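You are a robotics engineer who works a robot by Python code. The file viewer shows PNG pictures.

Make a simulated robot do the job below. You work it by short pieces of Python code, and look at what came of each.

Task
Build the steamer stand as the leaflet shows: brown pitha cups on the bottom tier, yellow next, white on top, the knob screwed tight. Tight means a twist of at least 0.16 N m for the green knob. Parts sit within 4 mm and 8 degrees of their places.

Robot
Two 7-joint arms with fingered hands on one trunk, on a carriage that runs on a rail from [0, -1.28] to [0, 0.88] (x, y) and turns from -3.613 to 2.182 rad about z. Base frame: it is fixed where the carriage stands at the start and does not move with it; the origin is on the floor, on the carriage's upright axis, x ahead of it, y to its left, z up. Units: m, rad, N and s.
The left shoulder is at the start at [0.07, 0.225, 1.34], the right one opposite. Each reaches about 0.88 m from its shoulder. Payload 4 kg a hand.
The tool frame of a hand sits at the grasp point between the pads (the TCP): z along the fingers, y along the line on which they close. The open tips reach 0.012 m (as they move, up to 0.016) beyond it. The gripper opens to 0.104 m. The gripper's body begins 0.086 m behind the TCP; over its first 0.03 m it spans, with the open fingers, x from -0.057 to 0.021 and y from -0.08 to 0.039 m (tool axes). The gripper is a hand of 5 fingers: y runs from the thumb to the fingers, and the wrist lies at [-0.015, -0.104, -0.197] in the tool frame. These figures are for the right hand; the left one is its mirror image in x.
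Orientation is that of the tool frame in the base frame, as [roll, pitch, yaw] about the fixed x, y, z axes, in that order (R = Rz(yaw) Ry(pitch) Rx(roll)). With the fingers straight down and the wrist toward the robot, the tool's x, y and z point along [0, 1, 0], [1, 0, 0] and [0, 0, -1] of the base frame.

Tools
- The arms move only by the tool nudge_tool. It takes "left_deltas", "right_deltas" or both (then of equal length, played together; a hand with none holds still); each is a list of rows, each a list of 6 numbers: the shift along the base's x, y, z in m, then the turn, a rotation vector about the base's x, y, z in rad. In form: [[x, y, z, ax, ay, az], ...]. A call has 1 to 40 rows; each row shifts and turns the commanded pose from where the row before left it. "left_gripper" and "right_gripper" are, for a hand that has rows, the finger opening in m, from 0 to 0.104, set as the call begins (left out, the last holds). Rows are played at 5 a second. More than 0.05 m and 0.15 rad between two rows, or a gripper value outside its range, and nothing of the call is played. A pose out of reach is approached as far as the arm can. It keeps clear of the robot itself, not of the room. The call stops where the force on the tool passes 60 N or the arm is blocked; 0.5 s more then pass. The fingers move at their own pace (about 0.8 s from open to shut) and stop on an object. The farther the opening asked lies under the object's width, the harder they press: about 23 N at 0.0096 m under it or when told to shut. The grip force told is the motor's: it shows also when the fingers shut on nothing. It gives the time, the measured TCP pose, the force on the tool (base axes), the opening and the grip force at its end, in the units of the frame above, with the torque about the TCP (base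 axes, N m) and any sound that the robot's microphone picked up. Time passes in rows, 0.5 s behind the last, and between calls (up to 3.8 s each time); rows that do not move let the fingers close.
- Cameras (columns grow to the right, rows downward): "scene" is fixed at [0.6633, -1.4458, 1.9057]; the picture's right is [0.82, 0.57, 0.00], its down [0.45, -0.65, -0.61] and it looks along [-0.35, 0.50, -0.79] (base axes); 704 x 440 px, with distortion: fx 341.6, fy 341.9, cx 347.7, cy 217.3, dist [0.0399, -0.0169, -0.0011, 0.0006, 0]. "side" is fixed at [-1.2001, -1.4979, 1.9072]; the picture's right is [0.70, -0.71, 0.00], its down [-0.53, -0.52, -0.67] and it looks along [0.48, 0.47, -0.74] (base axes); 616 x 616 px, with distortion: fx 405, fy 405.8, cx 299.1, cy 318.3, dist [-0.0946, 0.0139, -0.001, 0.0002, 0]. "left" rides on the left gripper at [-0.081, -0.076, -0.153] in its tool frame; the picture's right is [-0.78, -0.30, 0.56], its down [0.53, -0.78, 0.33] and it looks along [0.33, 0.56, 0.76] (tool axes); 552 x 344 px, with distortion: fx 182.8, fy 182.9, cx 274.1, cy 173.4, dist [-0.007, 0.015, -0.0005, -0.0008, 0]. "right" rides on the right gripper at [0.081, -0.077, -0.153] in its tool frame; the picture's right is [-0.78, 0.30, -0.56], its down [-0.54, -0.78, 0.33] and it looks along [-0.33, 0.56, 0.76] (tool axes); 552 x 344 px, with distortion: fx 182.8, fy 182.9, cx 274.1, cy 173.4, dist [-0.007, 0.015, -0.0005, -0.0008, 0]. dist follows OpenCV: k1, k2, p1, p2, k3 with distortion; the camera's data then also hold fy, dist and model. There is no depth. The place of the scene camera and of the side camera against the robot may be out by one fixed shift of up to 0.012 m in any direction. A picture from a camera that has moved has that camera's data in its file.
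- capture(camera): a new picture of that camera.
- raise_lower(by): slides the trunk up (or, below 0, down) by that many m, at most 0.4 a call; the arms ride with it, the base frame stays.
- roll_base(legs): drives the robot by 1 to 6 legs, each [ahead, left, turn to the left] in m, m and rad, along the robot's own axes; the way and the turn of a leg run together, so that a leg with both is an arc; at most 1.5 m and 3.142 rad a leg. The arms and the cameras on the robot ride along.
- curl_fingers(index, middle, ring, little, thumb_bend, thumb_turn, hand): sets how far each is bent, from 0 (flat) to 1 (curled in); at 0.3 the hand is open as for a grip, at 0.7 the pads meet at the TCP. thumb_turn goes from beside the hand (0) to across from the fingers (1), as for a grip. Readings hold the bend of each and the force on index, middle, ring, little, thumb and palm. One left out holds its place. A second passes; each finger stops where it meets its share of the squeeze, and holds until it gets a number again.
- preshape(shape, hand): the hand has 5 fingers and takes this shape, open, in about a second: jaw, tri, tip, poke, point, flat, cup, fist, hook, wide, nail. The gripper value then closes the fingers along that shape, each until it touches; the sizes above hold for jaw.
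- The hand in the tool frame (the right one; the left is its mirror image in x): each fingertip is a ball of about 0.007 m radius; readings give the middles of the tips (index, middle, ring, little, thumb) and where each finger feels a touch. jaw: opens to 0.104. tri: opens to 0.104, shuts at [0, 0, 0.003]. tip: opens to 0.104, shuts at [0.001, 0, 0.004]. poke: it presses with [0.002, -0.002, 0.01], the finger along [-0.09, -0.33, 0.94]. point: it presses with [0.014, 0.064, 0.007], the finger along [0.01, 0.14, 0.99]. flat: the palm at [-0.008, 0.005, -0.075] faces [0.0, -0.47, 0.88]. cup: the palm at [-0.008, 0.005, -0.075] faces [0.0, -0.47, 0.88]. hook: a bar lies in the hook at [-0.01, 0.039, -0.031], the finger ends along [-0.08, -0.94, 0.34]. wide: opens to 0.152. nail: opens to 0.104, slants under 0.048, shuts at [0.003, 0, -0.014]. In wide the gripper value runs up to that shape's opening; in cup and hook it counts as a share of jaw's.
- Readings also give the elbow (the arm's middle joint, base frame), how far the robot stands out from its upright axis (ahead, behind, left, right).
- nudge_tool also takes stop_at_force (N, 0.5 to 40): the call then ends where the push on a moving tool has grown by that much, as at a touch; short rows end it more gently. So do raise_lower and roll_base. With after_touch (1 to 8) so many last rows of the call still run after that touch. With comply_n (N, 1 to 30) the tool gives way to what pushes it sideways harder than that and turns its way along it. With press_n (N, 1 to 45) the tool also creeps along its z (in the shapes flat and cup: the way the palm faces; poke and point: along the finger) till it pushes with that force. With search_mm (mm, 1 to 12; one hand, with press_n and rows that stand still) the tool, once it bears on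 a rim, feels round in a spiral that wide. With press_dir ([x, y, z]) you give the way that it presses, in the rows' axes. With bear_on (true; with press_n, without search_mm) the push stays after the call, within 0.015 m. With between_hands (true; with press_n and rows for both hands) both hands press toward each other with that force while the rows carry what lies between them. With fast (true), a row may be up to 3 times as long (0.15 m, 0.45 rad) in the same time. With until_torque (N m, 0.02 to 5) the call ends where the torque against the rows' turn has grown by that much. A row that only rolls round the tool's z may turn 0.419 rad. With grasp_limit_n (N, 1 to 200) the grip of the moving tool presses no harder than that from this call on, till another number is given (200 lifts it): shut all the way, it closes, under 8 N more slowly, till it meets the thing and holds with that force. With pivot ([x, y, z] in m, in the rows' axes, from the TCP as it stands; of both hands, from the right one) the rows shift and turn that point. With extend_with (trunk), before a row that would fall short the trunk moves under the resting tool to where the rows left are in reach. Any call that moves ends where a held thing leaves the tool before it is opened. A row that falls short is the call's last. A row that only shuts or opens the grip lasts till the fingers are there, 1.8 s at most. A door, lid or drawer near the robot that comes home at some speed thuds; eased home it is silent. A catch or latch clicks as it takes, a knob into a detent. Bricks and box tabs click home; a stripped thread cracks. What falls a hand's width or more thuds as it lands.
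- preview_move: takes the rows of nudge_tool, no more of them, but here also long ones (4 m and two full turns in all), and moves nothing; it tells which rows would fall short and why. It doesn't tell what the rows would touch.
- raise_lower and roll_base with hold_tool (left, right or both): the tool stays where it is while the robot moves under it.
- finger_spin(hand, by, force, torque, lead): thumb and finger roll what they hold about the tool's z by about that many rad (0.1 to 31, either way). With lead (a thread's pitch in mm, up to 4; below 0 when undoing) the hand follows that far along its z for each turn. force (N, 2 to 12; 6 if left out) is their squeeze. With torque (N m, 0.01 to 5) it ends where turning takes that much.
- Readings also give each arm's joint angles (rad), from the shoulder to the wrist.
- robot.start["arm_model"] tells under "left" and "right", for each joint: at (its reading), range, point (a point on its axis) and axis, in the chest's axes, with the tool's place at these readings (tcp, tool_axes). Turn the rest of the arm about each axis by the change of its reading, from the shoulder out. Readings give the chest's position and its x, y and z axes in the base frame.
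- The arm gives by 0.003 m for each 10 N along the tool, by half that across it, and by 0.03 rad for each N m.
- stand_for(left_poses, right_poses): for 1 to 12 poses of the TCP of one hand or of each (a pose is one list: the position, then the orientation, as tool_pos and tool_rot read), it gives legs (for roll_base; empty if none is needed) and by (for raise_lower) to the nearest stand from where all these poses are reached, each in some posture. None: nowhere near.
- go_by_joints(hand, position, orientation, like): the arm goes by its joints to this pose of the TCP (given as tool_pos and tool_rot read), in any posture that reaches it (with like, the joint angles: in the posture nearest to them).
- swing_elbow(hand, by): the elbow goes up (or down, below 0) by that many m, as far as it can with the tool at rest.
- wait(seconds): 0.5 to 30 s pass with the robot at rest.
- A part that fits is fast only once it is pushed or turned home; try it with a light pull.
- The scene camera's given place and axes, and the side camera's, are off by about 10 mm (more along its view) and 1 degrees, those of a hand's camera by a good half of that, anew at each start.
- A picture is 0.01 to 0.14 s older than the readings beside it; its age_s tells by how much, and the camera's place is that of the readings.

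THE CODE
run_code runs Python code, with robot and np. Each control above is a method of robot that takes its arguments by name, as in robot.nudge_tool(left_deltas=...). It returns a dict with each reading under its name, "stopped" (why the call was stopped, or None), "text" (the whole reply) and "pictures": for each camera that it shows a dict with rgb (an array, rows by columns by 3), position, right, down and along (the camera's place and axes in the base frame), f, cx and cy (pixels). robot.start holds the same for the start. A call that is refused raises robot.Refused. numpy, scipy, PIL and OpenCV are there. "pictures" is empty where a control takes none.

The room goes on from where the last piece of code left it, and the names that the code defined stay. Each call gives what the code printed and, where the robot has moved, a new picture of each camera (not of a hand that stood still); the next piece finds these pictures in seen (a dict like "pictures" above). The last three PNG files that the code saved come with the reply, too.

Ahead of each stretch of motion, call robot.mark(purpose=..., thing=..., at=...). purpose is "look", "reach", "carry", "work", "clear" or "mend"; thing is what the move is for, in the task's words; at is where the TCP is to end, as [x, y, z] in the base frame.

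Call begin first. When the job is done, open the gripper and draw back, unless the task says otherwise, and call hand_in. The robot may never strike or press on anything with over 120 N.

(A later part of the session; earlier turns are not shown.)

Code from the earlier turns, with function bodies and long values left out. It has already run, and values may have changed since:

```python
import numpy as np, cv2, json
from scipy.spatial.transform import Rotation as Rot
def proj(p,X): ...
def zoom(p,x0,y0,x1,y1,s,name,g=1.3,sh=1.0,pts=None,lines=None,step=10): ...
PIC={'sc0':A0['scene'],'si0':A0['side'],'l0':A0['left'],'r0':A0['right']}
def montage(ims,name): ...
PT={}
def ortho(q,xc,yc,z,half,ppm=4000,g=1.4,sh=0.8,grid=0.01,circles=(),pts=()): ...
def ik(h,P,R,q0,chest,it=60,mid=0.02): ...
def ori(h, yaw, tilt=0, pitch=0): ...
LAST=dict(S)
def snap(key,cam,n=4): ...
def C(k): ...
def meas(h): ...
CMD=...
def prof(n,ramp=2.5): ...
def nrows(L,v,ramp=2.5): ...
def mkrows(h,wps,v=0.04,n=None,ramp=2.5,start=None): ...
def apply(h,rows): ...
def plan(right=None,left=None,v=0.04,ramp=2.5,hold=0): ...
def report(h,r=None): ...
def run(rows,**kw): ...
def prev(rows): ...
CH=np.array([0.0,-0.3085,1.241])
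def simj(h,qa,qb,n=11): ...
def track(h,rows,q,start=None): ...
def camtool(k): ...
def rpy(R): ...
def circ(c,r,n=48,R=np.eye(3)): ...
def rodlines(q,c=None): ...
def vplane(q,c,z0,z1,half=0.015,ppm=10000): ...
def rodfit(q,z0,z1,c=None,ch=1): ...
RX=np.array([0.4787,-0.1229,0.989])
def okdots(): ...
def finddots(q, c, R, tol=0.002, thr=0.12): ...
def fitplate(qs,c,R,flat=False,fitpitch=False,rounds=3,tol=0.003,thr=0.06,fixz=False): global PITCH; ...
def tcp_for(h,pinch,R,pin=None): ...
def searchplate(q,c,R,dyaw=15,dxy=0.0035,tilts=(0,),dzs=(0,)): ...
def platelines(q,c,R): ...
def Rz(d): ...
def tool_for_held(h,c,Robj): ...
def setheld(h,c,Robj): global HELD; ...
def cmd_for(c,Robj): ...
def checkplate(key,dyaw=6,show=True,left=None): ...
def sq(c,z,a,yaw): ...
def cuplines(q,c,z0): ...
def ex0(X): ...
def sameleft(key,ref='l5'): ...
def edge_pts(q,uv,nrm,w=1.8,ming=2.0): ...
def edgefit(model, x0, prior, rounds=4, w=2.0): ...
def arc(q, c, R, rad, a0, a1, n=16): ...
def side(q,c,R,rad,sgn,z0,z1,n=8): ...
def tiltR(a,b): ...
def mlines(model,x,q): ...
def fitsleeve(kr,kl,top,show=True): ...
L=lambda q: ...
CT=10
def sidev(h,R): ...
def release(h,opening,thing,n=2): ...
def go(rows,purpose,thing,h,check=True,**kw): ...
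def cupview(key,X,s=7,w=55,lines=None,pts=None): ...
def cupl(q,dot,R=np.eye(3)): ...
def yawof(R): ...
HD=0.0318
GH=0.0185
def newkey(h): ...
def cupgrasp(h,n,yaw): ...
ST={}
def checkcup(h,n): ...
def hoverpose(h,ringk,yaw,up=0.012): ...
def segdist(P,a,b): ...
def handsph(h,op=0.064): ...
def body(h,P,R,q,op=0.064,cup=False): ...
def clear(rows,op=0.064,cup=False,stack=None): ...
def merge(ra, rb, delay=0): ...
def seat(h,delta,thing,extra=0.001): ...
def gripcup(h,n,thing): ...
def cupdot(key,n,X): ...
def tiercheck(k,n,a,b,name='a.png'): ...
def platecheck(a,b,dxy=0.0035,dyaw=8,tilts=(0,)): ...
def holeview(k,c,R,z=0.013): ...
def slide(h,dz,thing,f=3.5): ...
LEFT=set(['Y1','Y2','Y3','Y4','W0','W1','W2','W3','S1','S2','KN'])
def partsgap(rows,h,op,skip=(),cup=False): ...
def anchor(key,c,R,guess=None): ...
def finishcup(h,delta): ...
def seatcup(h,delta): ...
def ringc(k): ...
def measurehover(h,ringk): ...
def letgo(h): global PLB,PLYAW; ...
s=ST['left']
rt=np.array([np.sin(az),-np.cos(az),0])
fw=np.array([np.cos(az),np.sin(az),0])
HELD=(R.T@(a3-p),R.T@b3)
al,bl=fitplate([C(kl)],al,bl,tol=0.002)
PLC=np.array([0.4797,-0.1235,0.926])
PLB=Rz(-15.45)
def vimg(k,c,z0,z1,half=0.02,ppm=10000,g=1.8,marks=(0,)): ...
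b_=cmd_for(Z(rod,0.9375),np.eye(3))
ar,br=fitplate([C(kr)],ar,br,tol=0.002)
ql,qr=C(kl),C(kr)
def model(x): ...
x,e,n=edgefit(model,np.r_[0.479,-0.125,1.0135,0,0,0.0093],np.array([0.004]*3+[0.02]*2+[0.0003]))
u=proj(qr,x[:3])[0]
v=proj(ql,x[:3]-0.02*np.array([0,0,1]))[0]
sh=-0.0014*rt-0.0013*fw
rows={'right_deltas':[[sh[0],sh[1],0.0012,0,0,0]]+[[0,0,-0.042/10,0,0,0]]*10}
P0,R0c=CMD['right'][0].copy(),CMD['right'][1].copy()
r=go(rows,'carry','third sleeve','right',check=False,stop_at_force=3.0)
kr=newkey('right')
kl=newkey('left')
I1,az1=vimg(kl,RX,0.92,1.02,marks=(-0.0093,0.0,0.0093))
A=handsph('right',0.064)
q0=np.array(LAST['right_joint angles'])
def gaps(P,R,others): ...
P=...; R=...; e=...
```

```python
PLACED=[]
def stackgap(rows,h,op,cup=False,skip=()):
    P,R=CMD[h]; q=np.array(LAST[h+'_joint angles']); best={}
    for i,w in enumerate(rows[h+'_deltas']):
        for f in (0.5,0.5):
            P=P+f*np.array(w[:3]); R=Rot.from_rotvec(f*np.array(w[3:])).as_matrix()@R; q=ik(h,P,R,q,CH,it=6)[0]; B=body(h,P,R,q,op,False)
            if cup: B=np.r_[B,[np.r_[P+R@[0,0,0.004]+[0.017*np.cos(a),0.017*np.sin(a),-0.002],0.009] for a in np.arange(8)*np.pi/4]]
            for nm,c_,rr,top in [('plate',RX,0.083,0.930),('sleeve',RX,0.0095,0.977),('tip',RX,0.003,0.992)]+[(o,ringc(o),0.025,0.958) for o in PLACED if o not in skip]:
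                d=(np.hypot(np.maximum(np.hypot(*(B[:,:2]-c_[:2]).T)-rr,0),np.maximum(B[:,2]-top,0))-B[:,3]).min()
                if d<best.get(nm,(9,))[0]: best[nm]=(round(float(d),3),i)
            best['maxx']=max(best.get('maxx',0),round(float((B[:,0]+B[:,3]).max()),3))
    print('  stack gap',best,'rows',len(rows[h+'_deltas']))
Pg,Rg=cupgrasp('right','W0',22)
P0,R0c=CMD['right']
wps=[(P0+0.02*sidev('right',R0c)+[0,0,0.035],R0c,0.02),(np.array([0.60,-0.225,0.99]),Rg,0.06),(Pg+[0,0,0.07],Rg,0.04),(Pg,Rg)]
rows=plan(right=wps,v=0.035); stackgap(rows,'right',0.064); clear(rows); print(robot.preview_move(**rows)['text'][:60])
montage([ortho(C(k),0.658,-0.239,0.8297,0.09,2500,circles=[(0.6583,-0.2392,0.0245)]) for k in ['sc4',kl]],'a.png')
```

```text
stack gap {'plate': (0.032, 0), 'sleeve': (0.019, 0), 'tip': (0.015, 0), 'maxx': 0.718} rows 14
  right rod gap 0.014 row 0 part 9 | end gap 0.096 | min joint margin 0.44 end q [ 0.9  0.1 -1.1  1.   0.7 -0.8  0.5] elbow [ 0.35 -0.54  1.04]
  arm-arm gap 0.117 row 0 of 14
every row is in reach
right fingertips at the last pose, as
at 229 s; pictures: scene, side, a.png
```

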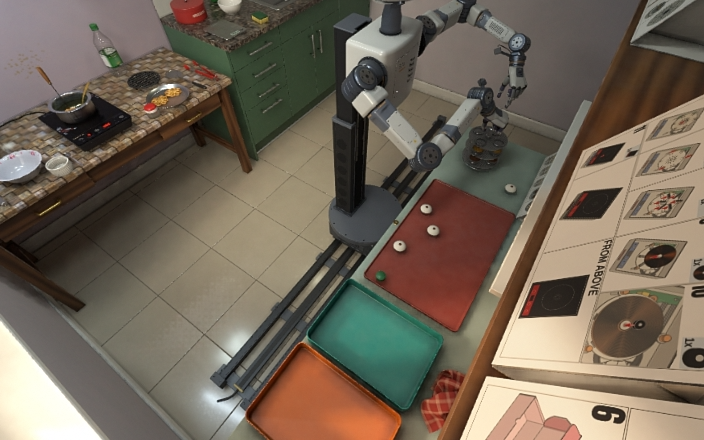

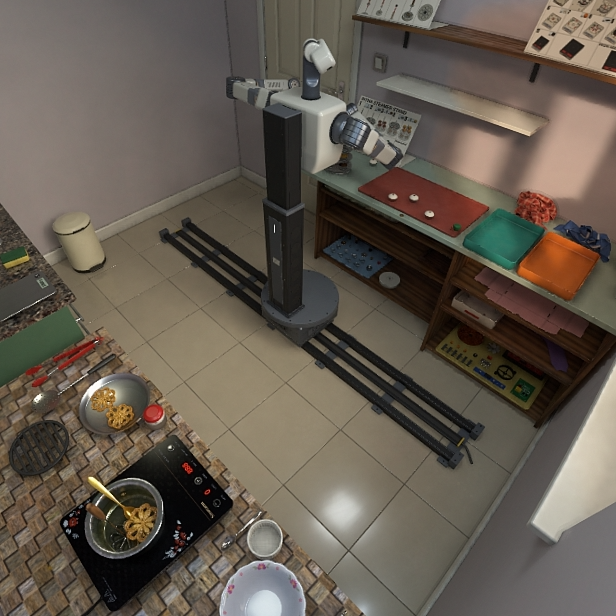

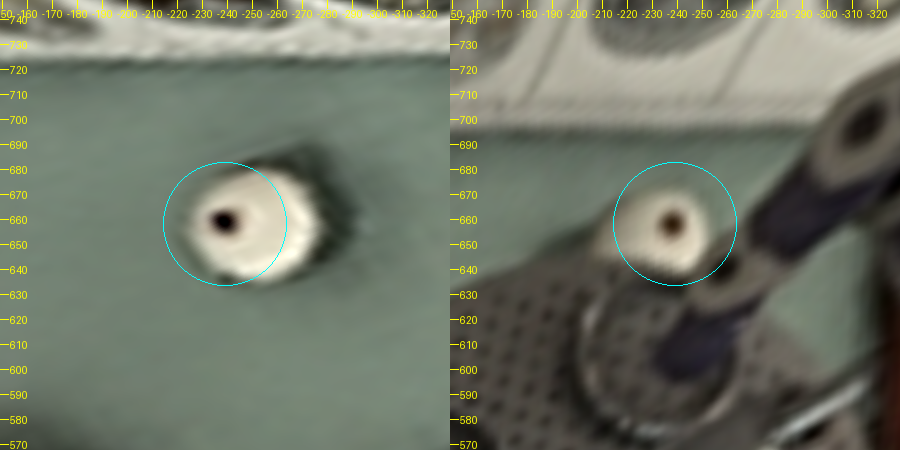

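```python
Pg,Rg=cupgrasp('right','W0',40)
wps=[(P0+0.02*sidev('right',R0c)+[0,0,0.035],R0c,0.02),(np.array([0.60,-0.225,0.99]),Rg,0.06),(Pg+[0,0,0.07],Rg,0.04),(Pg,Rg)]
rows=plan(right=wps,v=0.035); stackgap(rows,'right',0.064); partsgap(rows,'right',0.064,skip=['W0'])
r=go(rows,'reach','white cup','right',right_gripper=0.064)
gripcup('right','W0','white cup'); LEFT.discard('W0')
Ph,Rh=hoverpose('right','R',18); P0,R0c=CMD['right']
wps=[(P0+[-0.01,0,0.12],R0c,0.05),(np.r_[Ph[:2]+[0.06,-0.035],0.995],Rh,0.05),(Ph+[0,0,0.02],Rh,0.015),(Ph,Rh)]
rows=plan(right=wps,v=0.035); stackgap(rows,'right',0.045,cup=True); clear(rows,0.045,True)
```

```text
stack gap {'plate': (0.032, 0), 'sleeve': (0.019, 0), 'tip': (0.015, 0), 'maxx': 0.719} rows 14
  parts gap {}
t 231.9 stopped None
  right pos [ 0.6604 -0.241   0.8124] err mm [ 2.2 -1.7 -1.3] mrad [-3.  4. -0.] F [0.3, 0.3, -0.2] T [0.03, 0.01, -0.02] open 0.0672 grip 0.0
["right joints allow a turn about the tool's z of: [1.396, -0.524]"]
r112 cup vs expected mm [ 1.1 -0.1  0. ] in tool [ 0.0005 -0.0001  0.001 ] [0.1, 0.0, 0.0, 0.0, 0.0, 0.1]
t 233.2 stopped None
  right pos [ 0.6603 -0.2408  0.8121] err mm [ 2.1 -1.5 -1.6] mrad [-2.  2. -1.] F [0.3, 0.3, 0.0] T [0.01, 0.01, 0.03] open 0.0369 grip 5.7
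["right joints allow a turn about the tool's z of: [1.396, -0.524]"]
r113 cup vs expected mm [1.8 1.6 0. ] in tool [0.0013 0.0015 0.0008] [9.0, 0.0, 0.0, 0.0, 8.8, 0.0]
  stack gap {'plate': (0.006, 12), 'sleeve': (0.02, 11), 'tip': (0.027, 12), 'maxx': 0.719} rows 13
  right rod gap 0.023 row 11 part 24 | end gap 0.023 | min joint margin 0.45 end q [ 0.9  0.1 -1.2  1.9  0.4 -1.5  1.2] elbow [ 0.34 -0.56  1.04]
  arm-arm gap 0.181 row 11 of 13
at 233 s; pictures: scene, right, side
```

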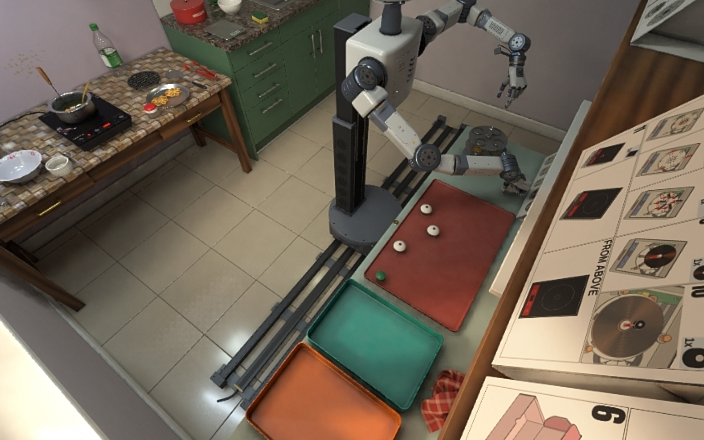

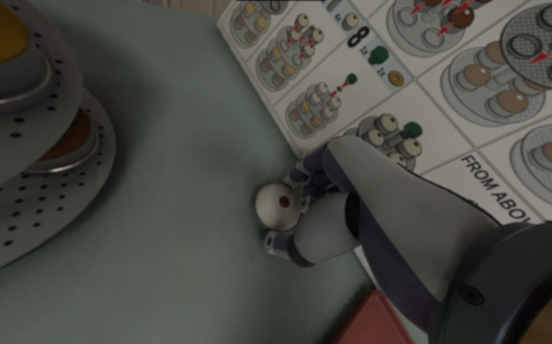

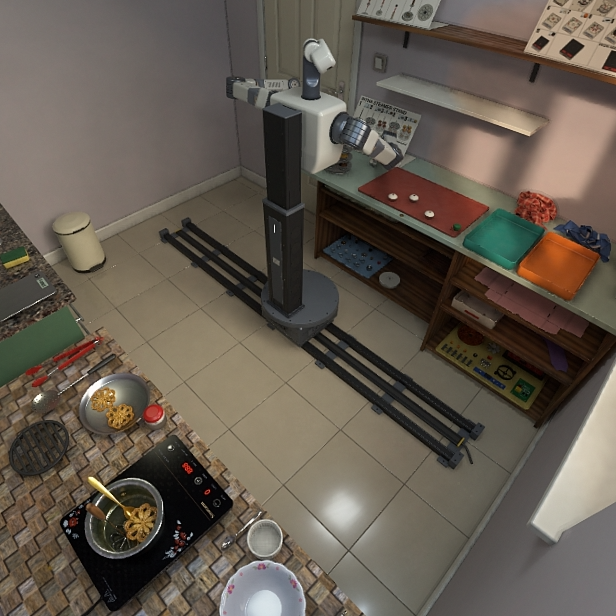

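```python
r=go(rows,'carry','white cup','right')
delta=measurehover('right','R')
```

```text
t 236.1 stopped None
  right pos [ 0.4658 -0.1786  0.9483] err mm [ 1.6 -2.  -2.4] mrad [-1. -3. -0.] F [-0.3, 0.2, 0.0] T [0.0, 0.0, 0.01] open 0.0387 grip 6.7
["right joints allow a turn about the tool's z of: [1.92, -3.84]"]
score 0.098
plate [ 0.4785 -0.1232  0.9251] rotvec deg [-1.000e-02  2.600e-01 -1.537e+01] n [147] rms 0.13 pitch 7.421
r114 moved in hand [0.2 1.1 0. ] delta [-3.1 -0.3 -8.4] [6.1, 0.0, 0.0, 0.1, 5.9, 0.0]
at 236 s; pictures: scene, right, side, a.png
```

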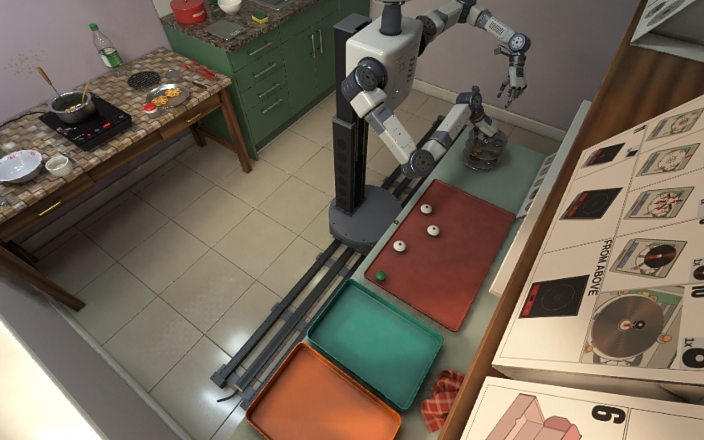

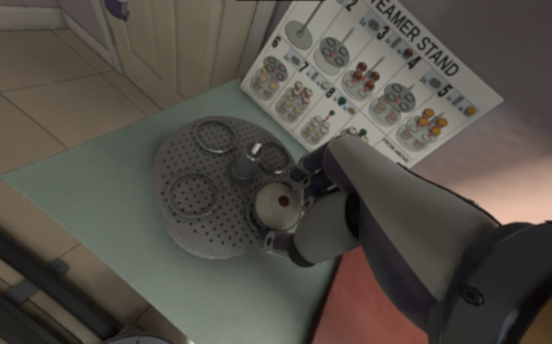

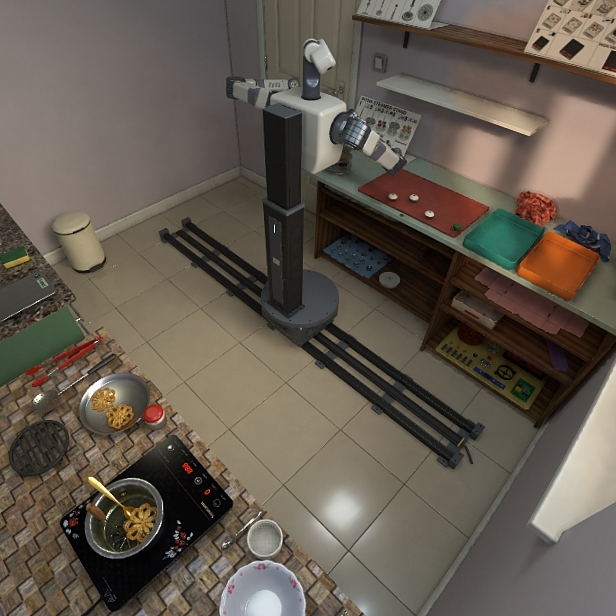

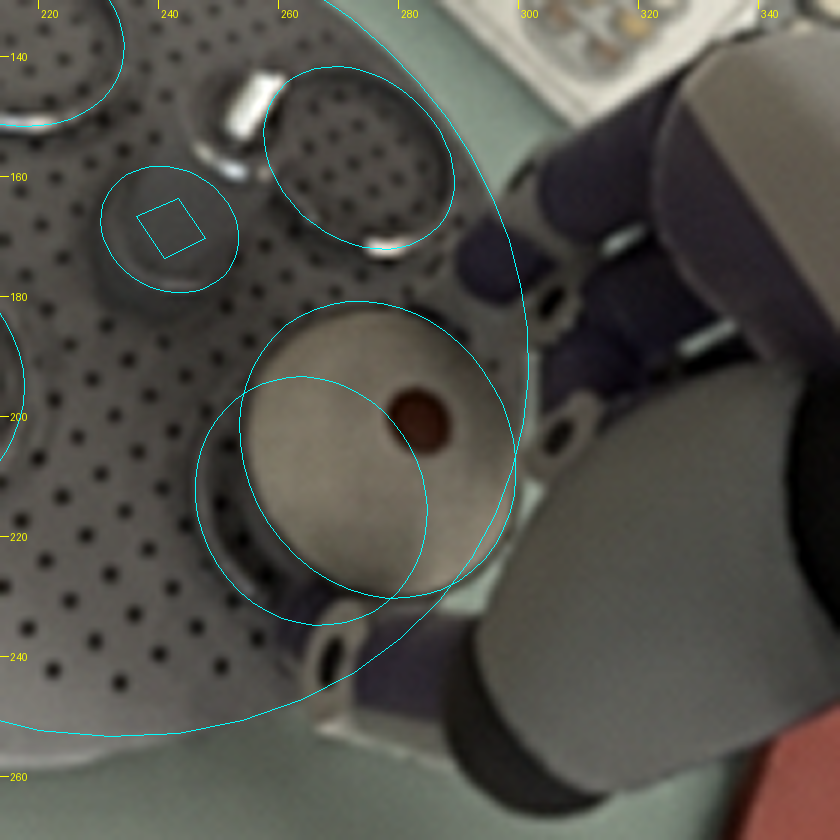

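```python
finishcup('right',delta)
```

```text
t 237.1 stopped None
  right pos [ 0.4639 -0.1776  0.9413] err mm [ 2.8 -0.7 -0.8] mrad [-1.  0.  2.] F [-0.4, -0.3, 0.9] T [-0.01, 0.01, 0.02] open 0.0388 grip 6.9
["right joints allow a turn about the tool's z of: [1.92, -3.84]"]
score 0.094
plate [ 0.4777 -0.1234  0.9268] rotvec deg [  1.14   0.34 -16.72] n [149] rms 0.14 pitch 7.421
r115 foot - ring mm [1.2 0.1 1.5]
t 238.7 stopped None
  right pos [ 0.4639 -0.1777  0.9413] err mm [ 2.8 -0.8 -0.8] mrad [-1.  0.  2.] F [-0.3, 0.1, 0.7] T [-0.02, 0.0, -0.02] open 0.0612 grip 0.1
["right joints allow a turn about the tool's z of: [1.92, -3.84]"]
score 0.096
plate [ 0.4777 -0.1234  0.927 ] rotvec deg [  0.58   0.16 -16.91] n [147] rms 0.11 pitch 7.421
r116 after release: dot - ring mm [0.3 0.9 0. ] [0.0, 0.0, 0.0, 0.0, 0.0, 0.1]
at 239 s; pictures: scene, right, side, b.png
```

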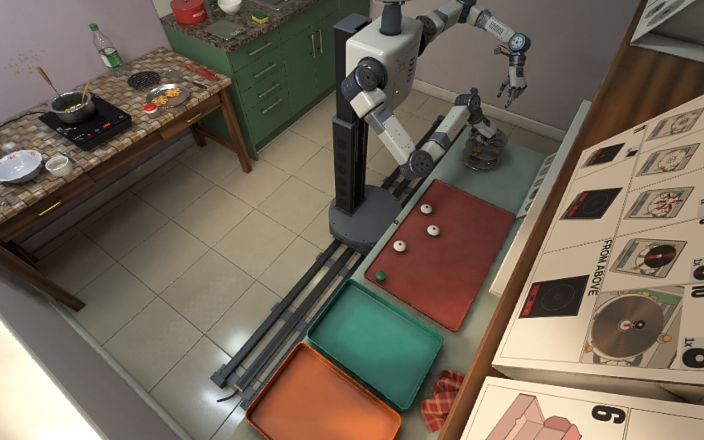

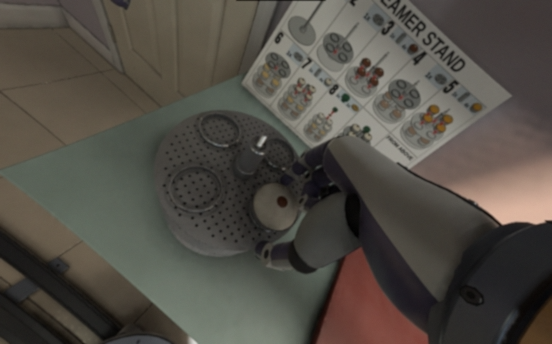

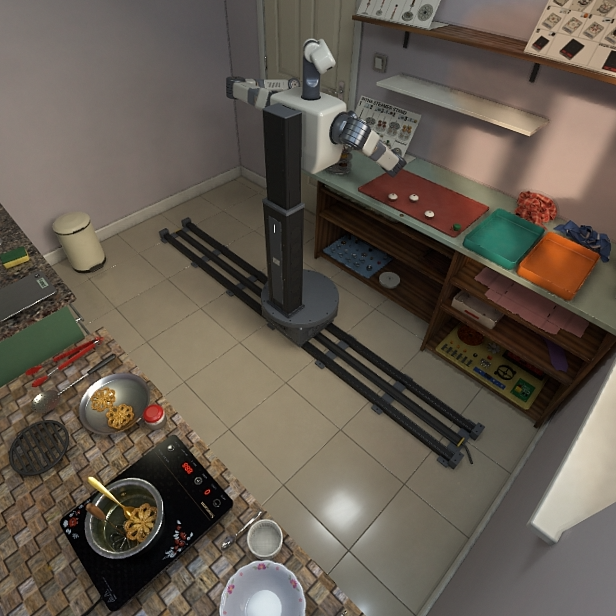

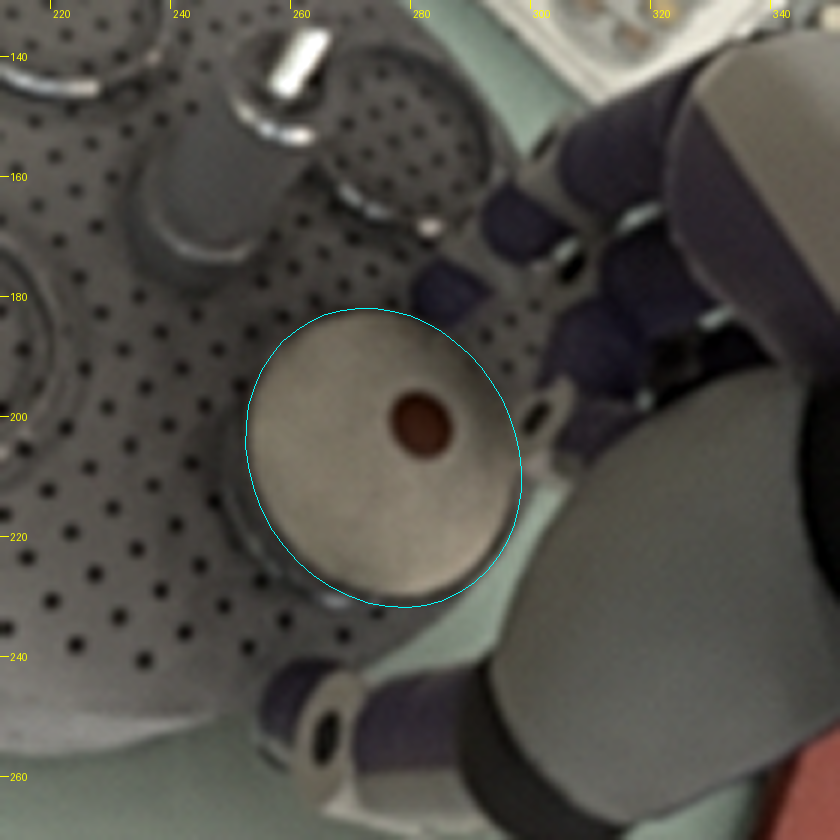

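```python
PLACED=['R']; PLC=np.array([0.4785,-0.1233,0.926])
P0,R0c=CMD['right']
for yw in (10,20,30,40):
    Pg,Rg=cupgrasp('right','W3',yw)
    wps=[(P0+[0,0,0.045],R0c,0.025),(np.array([0.45,-0.33,0.99]),Rg,0.08),(Pg+[0,0.01,0.09],Rg,0.05),(Pg,Rg)]
    rows=plan(right=wps,v=0.04); print(yw); stackgap(rows,'right',0.064); clear(rows); partsgap(rows,'right',0.064,skip=['W3']); print(robot.preview_move(**rows)['text'][:60])
```

```text
10
  stack gap {'plate': (0.004, 0), 'sleeve': (0.028, 0), 'tip': (0.035, 1), 'R': (0.003, 0), 'maxx': 0.522} rows 21
  right rod gap 0.032 row 0 part 0 | end gap 0.589 | min joint margin 0.15 end q [ 0.3  1.6 -1.   1.8  1.8 -0.2 -0.2] elbow [ 0.09 -0.87  1.22]
  arm-arm gap 0.172 row 1 of 21
  parts gap {}
every row is in reach
right fingertips at the last pose, as 
20
  stack gap {'plate': (0.004, 0), 'sleeve': (0.028, 0), 'tip': (0.035, 1), 'R': (0.003, 0), 'maxx': 0.522} rows 21
  right rod gap 0.032 row 0 part 0 | end gap 0.606 | min joint margin 0.2 end q [ 0.4  1.5 -1.1  1.7  2.2 -0.4 -0.7] elbow [ 0.09 -0.87  1.21]
  arm-arm gap 0.172 row 1 of 21
  parts gap {}
every row is in reach
right fingertips at the last pose, as 
30
  stack gap {'plate': (0.004, 0), 'sleeve': (0.028, 0), 'tip': (0.035, 1), 'R': (0.003, 0), 'maxx': 0.522} rows 21
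  right rod gap 0.032 row 0 part 0 | end gap 0.601 | min joint margin 0.25 end q [ 0.4  1.5 -1.   1.6  2.3 -0.5 -1. ] elbow [ 0.1  -0.87  1.2 ]
  arm-arm gap 0.172 row 1 of 21
  parts gap {}
every row is in reach
right fingertips at the last pose, as 
40
  stack gap {'plate': (0.004, 0), 'sleeve': (0.028, 0), 'tip': (0.035, 1), 'R': (0.003, 0), 'maxx': 0.522} rows 21
  right rod gap 0.032 row 0 part 0 | end gap 0.593 | min joint margin 0.31 end q [ 0.4  1.4 -1.   1.5  2.3 -0.7 -1.1] elbow [ 0.1  -0.87  1.19]
  arm-arm gap 0.172 row 1 of 21
  parts gap {}
every row is in reach
right fingertips at the last pose, as
at 239 s; pictures: scene, side
```

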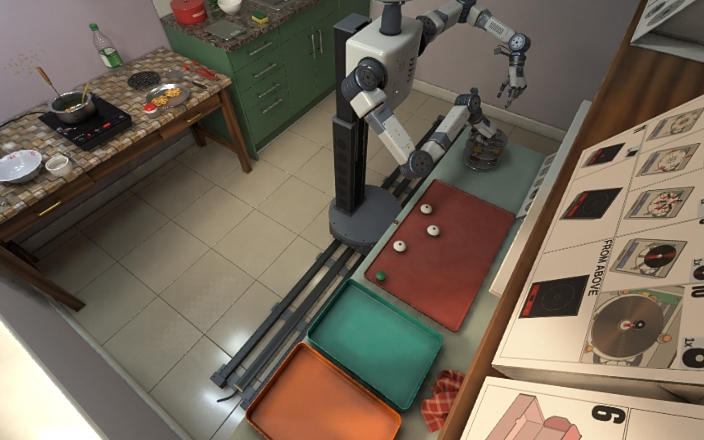

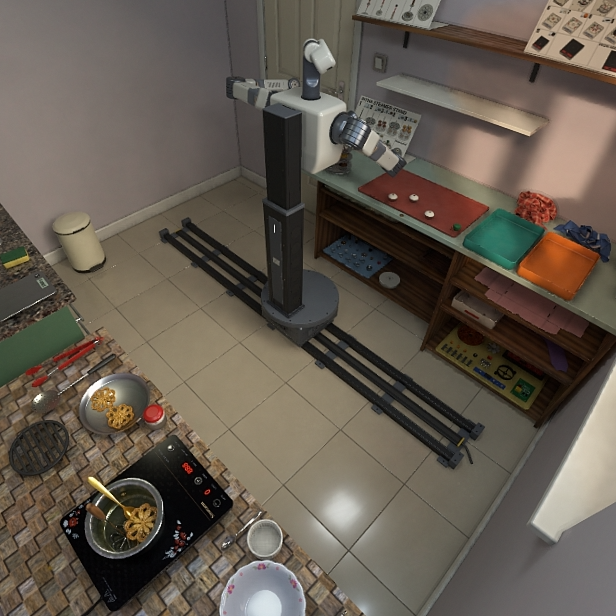

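```python
Pg,Rg=cupgrasp('right','W3',35)
wps=[(P0+[0,0,0.045],R0c,0.02),(np.array([0.45,-0.33,0.99]),Rg,0.08),(Pg+[0,0.01,0.09],Rg,0.05),(Pg,Rg)]
rows=plan(right=wps,v=0.04)
r=go(rows,'reach','white cup','right',right_gripper=0.064); print(LAST['right_joint angles'])
gripcup('right','W3','white cup'); LEFT.discard('W3')
Ph,Rh=hoverpose('right','F',62); P0,R0c=CMD['right']
wps=[(P0+[0.005,0.01,0.11],R0c,0.06),(np.array([0.54,-0.33,1.0]),ori('right',55,CT),0.1),(Ph+[0.008,-0.006,0.045],Rh,0.03),(Ph,Rh)]
rows=plan(right=wps,v=0.04); stackgap(rows,'right',0.045,cup=True); clear(rows,0.045,True); partsgap(rows,'right',0.045,cup=True)
```

```text
t 243.5 stopped None
  right pos [ 0.421  -0.7638  0.8187] err mm [ 1.3 -0.7 -1.4] mrad [-1.  2. -1.] F [0.6, -0.2, 1.1] T [-0.01, 0.0, 0.0] open 0.0626 grip 0.1
["right joints allow a turn about the tool's z of: [0.175, -2.443]"]
[0.367, 1.461, -0.972, 1.56, 2.271, -0.607, -1.056]
r117 cup vs expected mm [0.8 0.2 0. ] in tool [ 0.0012 -0.0015 -0.0003] [0.0, 0.1, 0.0, 0.1, 0.0, 0.1]
t 244.8 stopped None
  right pos [ 0.4212 -0.7639  0.819 ] err mm [ 1.5 -0.8 -1.1] mrad [ 0.  1. -2.] F [0.1, 0.0, 0.0] T [0.03, 0.01, 0.0] open 0.0379 grip 7.8
["right joints allow a turn about the tool's z of: [0.175, -2.443]"]
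r118 cup vs expected mm [1.2 2.1 0. ] in tool [ 0.0027 -0.0002  0.0002] [11.7, 0.0, 0.1, 0.1, 11.2, 0.0]
  stack gap {'plate': (0.005, 22), 'sleeve': (0.02, 22), 'tip': (0.027, 22), 'R': (0.02, 22), 'maxx': 0.61} rows 23
  right rod gap 0.023 row 22 part 24 | end gap 0.023 | min joint margin 0.45 end q [ 1.1  0.  -1.2  1.3  1.1 -1.1  0.1] elbow [ 0.37 -0.53  1.09]
  arm-arm gap 0.138 row 22 of 23
  parts gap {}
at 245 s; pictures: scene, right, side
```

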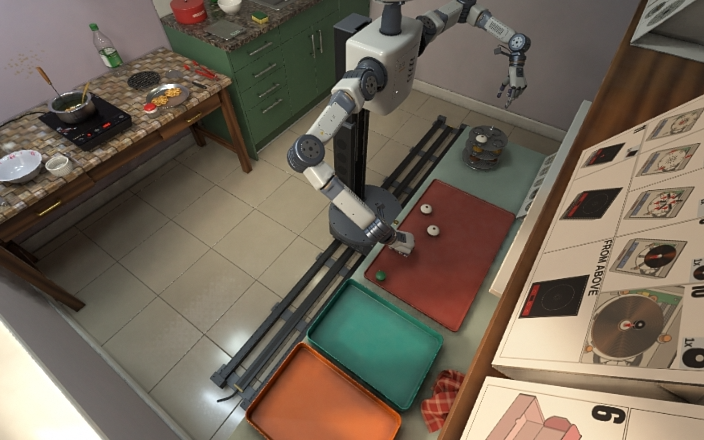

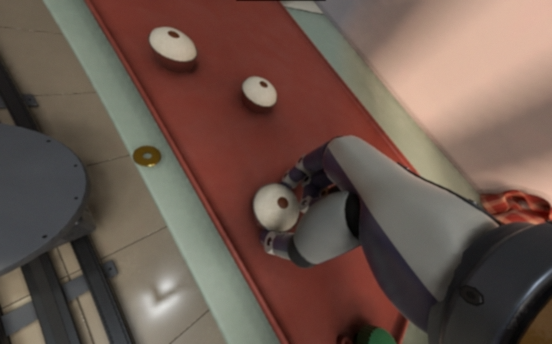

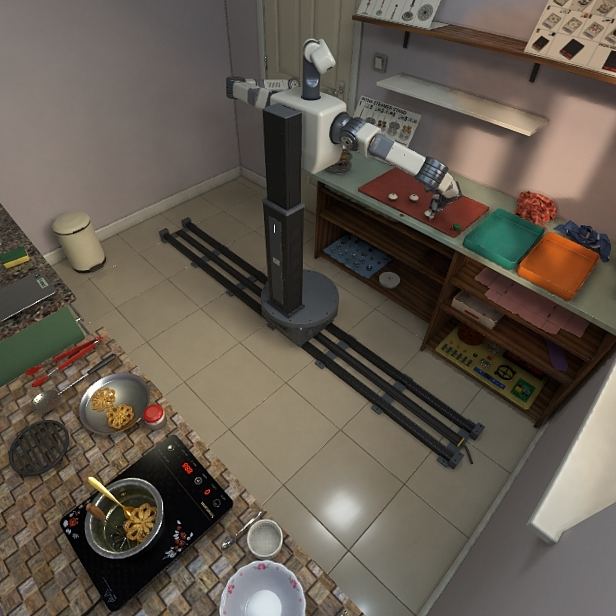

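```python
r=go(rows,'carry','white cup','right')
delta=measurehover('right','F')
```

```text
t 249.9 stopped None
  right pos [ 0.5327 -0.1413  0.9485] err mm [ 1.5 -1.3 -1.1] mrad [ 3.  1. -4.] F [-0.1, -0.5, -1.2] T [-0.01, 0.03, 0.0] open 0.0379 grip 4.1
["right joints allow a turn about the tool's z of: [1.571, -1.047]"]
score 0.11
plate [ 0.48   -0.1232  0.9257] rotvec deg [ 4.700e-01  1.000e-02 -1.697e+01] n [152] rms 0.11 pitch 7.421
r119 moved in hand [-1.  0.  0.] delta [ 0.   0.1 -9.2] [4.4, 0.0, 0.0, 0.0, 4.4, 0.1]
at 250 s; pictures: scene, right, side, a.png
```

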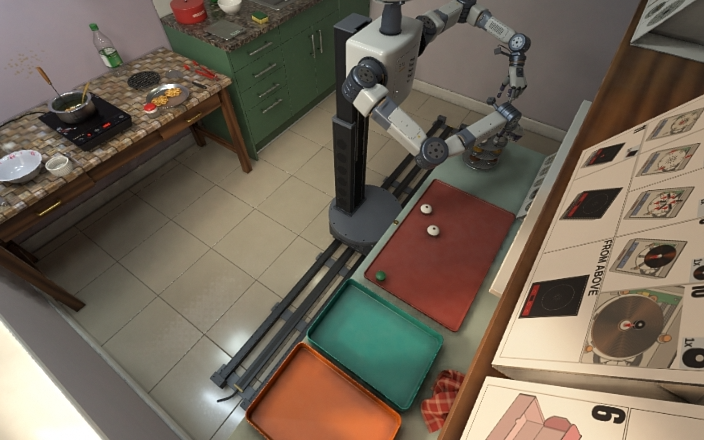

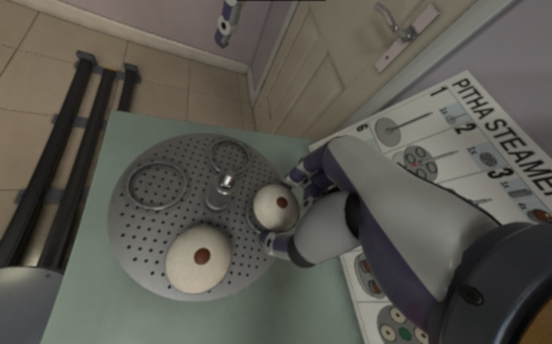

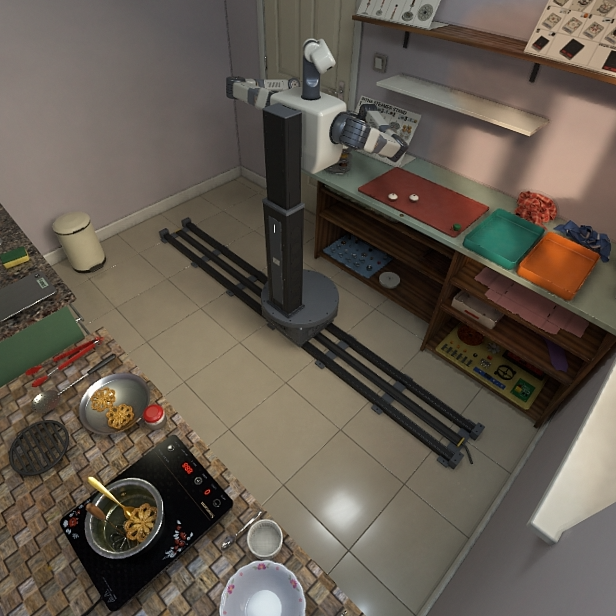

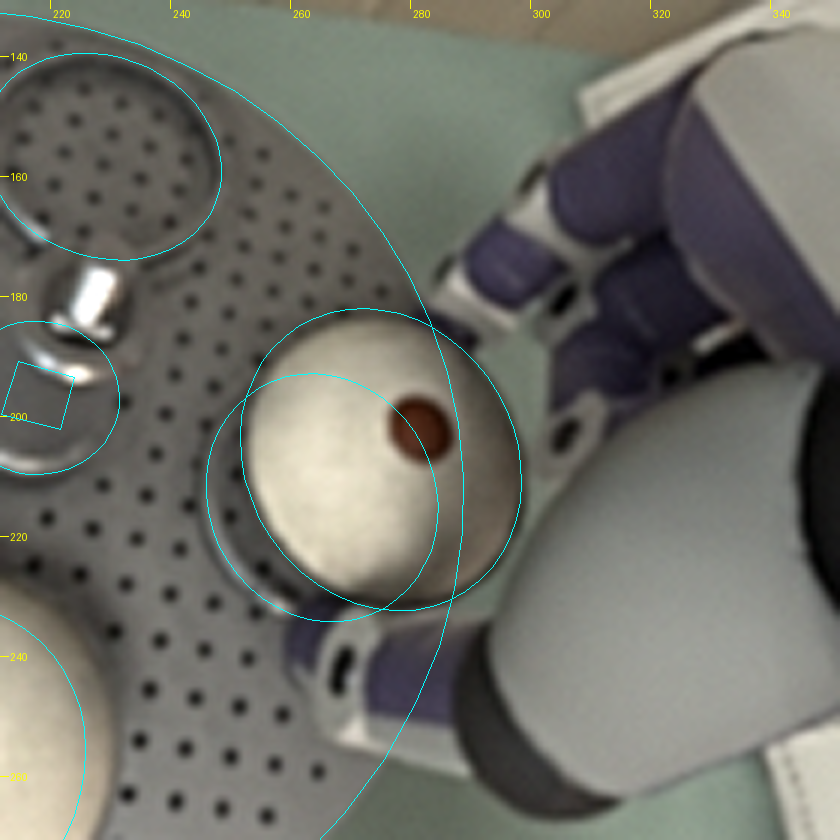

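```python
finishcup('right',delta); s=ST['right']; tiercheck(s['k'],'W3',s['a2'],s['b2'])
```

```text
t 251.0 stopped None
  right pos [ 0.5337 -0.1401  0.9393] err mm [ 2.5 -0.2 -0.9] mrad [ 6.  2. -5.] F [0.3, 0.1, 0.8] T [0.02, 0.05, 0.0] open 0.0381 grip 4.9
["right joints allow a turn about the tool's z of: [1.571, -1.047]"]
score 0.107
plate [ 0.4798 -0.1228  0.9263] rotvec deg [  2.11   2.38 -17.32] n [156] rms 0.13 pitch 7.421
r120 foot - ring mm [-0.8 -0.   2.2]
Traceback (most recent call last):
  File "code116", line 1, in <module>
    finishcup('right',delta); s=ST['right']; tiercheck(s['k'],'W3',s['a2'],s['b2'])
    ~~~~~~~~~^^^^^^^^^^^^^^^
  File "code79", line 5, in finishcup
    assert np.abs(e[:2]).max()<0.0017 and e[2]<0.0016, 'check the seat'
           ^^^^^^^^^^^^^^^^^^^^^^^^^^^^^^^^^^^^^^^^^^
AssertionError: check the seat
at 251 s; pictures: scene, right, side
```

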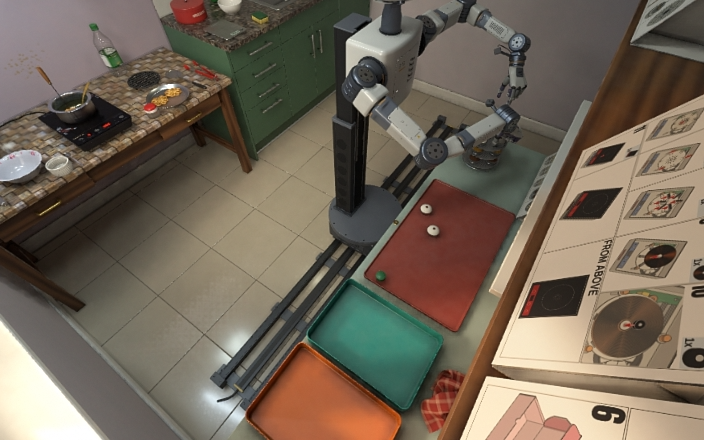

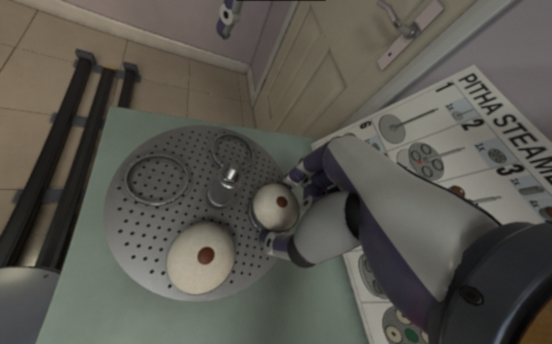

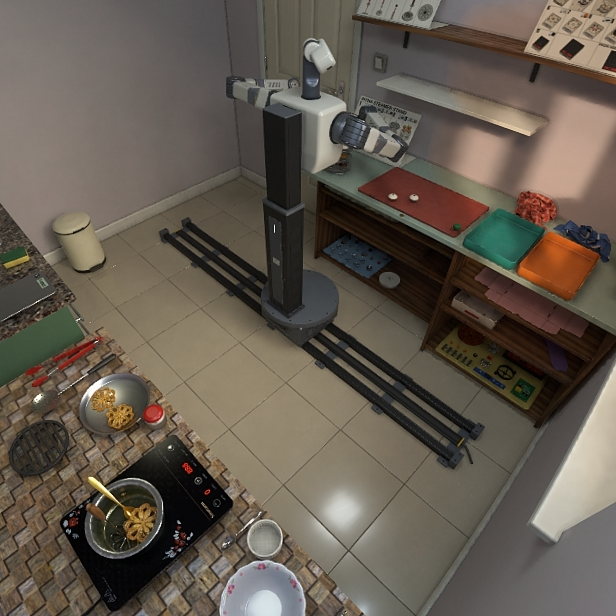

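```python
letgo('right'); s=ST['right']; tiercheck(s['k'],'W3',s['a2'],s['b2'])
```

```text
t 252.5 stopped None
  right pos [ 0.5319 -0.1417  0.9403] err mm [ 0.7 -1.8  0.1] mrad [ 4.  3. -4.] F [0.1, -0.8, -0.2] T [-0.05, -0.01, -0.02] open 0.0621 grip 0.1
["right joints allow a turn about the tool's z of: [1.571, -1.047]"]
score 0.1
plate [ 0.4804 -0.1237  0.9277] rotvec deg [  2.14   1.94 -17.29] n [148] rms 0.11 pitch 7.421
r121 after release: dot - ring mm [-0.3  0.1 -0. ] [0.0, 0.1, 0.1, 0.0, 0.0, 0.1]
F [ 0.6 -1.3]
  (dot by brightness)
L [-2.3 -6.7]
  (dot by brightness)
N [-3.5 -0.3]
R [1.4 0.1]
at 253 s; pictures: scene, right, side, b.png, a.png
```

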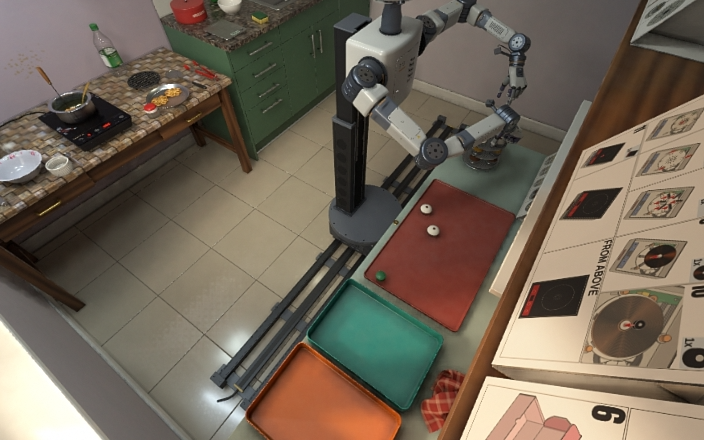

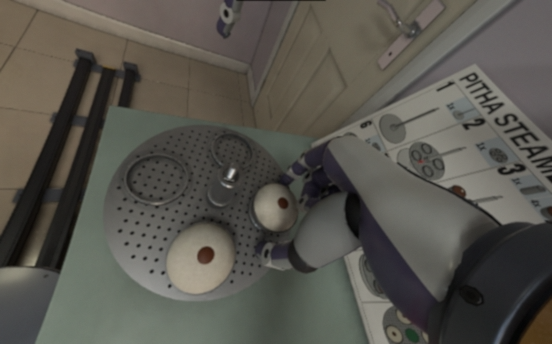

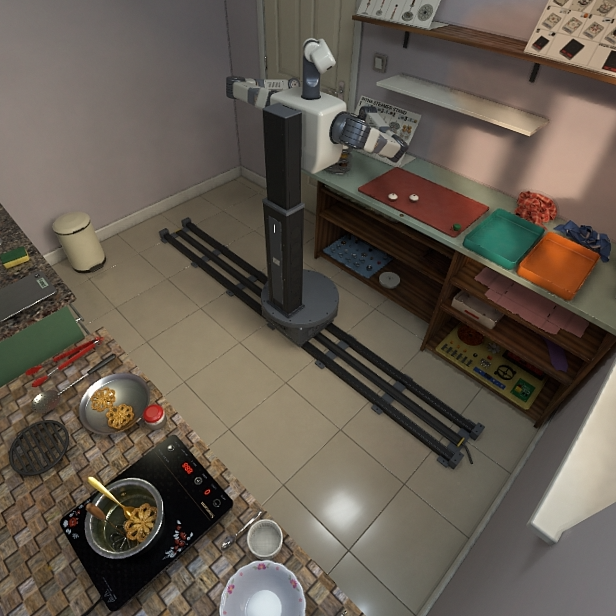

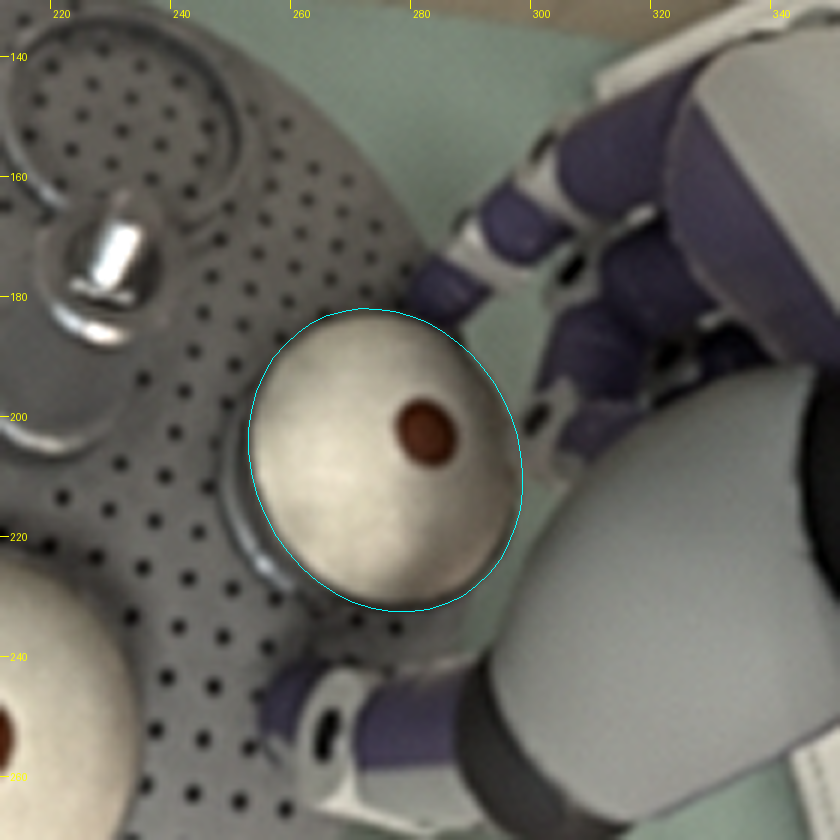

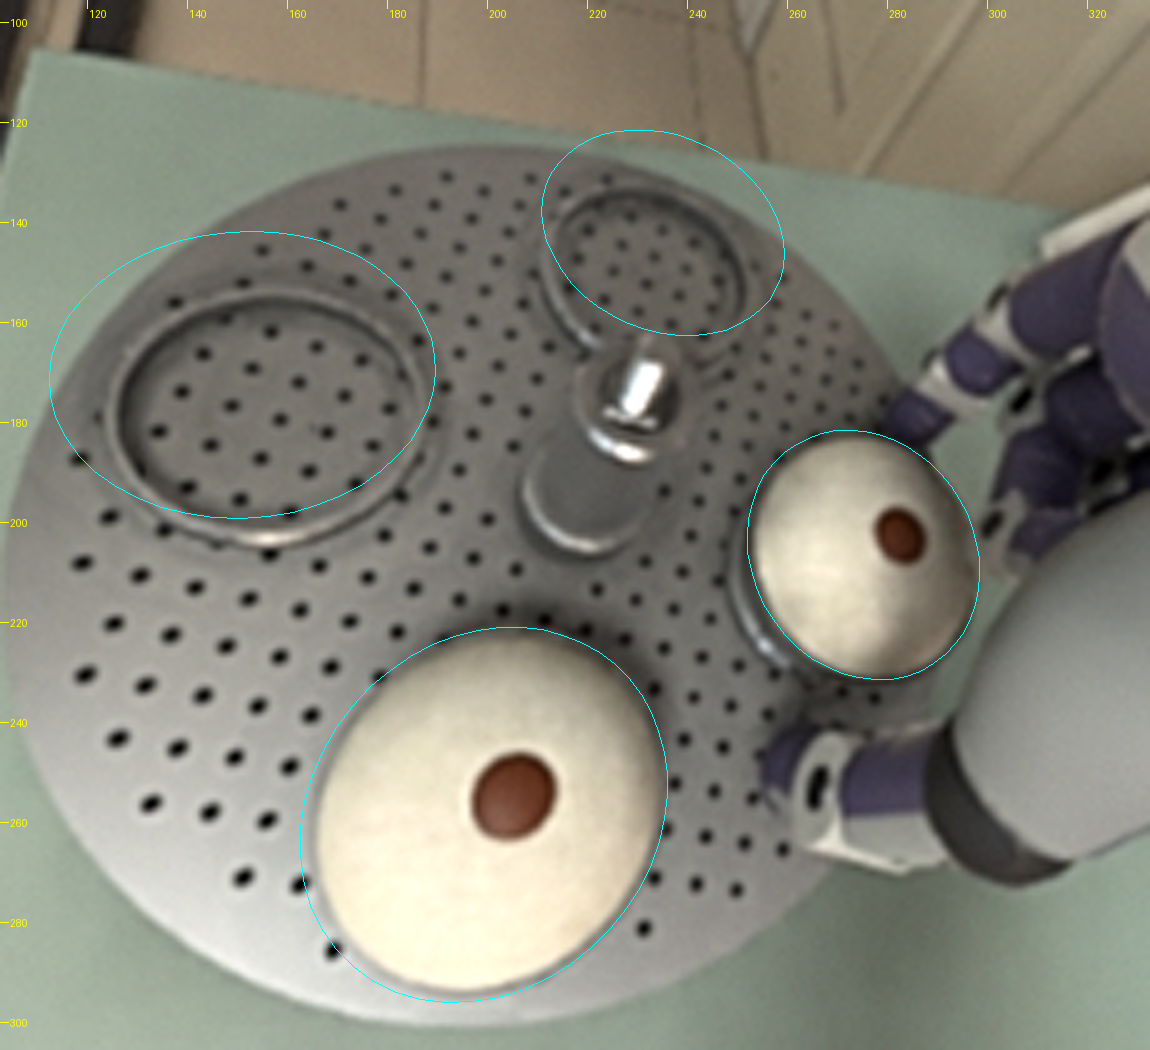

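```python
PLACED=['R','F']
ks=['r11','r12','r63','r64','r101','r102']
ims=[]
for k in ks:
    q=C(k); u=proj(q,PT['KN'])[0]; ims.append(zoom(q,u[0]-32,u[1]-26,u[0]+24,u[1]+30,10,None,g=2.4,sh=1.2)); print(k,int(u[0]-32),int(u[1]-26),q['position'].round(3))
montage(ims[:3],'a.png'); montage(ims[3:],'b.png')
ims=[]
for k in PIC:
    q=C(k); d=PT['KN']-q['position']; u=proj(q,PT['KN'])[0]; H,W=q['rgb'].shape[:2]
    if d@q['along']>0.3*np.linalg.norm(d) and 5<u[0]<W-5 and 5<u[1]<H-5: print(k,u.round(0),np.linalg.norm(d).round(2),'elev',np.degrees(np.arcsin(-d[2]/np.linalg.norm(d))).round(0),end=' | ')
```

```text
r11 316 255 [ 0.387 -0.809  1.04 ]
r12 337 251 [ 0.386 -0.81   1.   ]
r63 257 125 [ 0.298 -0.783  1.035]
r64 263 103 [ 0.294 -0.781  0.996]
r101 229 135 [ 0.306 -0.844  1.024]
r102 240 118 [ 0.302 -0.839  0.991]
sc0 [381. 274.] 1.22 elev 62.0 | si0 [457. 224.] 2.03 elev 32.0 | r0 [373. 250.] 0.72 elev 30.0 | r1 [304. 206.] 0.5 elev 45.0 | r2 [334. 197.] 0.44 elev 36.0 | sc1 [381. 274.] 1.22 elev 62.0 | si1 [457. 224.] 2.03 elev 32.0 | r3 [334. 197.] 0.44 elev 36.0 | sc2 [381. 274.] 1.22 elev 62.0 | si2 [457. 224.] 2.03 elev 32.0 | sc3 [381. 274.] 1.22 elev 62.0 | si3 [457. 224.] 2.03 elev 32.0 | r11 [349. 282.] 0.23 elev 62.0 | r12 [369. 278.] 0.2 elev 57.0 | r13 [369. 278.] 0.2 elev 57.0 | sc4 [381. 274.] 1.22 elev 62.0 | r63 [290. 151.] 0.27 elev 48.0 | r64 [295. 130.] 0.25 elev 42.0 | r65 [295. 129.] 0.25 elev 42.0 | l85 [344.   7.] 0.36 elev 25.0 | l86 [345.   6.] 0.36 elev 25.0 | r101 [261. 162.] 0.24 elev 54.0 | r102 [273. 144.] 0.21 elev 48.0 | r103 [273. 144.] 0.21 elev 48.0 |
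at 253 s; pictures: a.png, b.png
```

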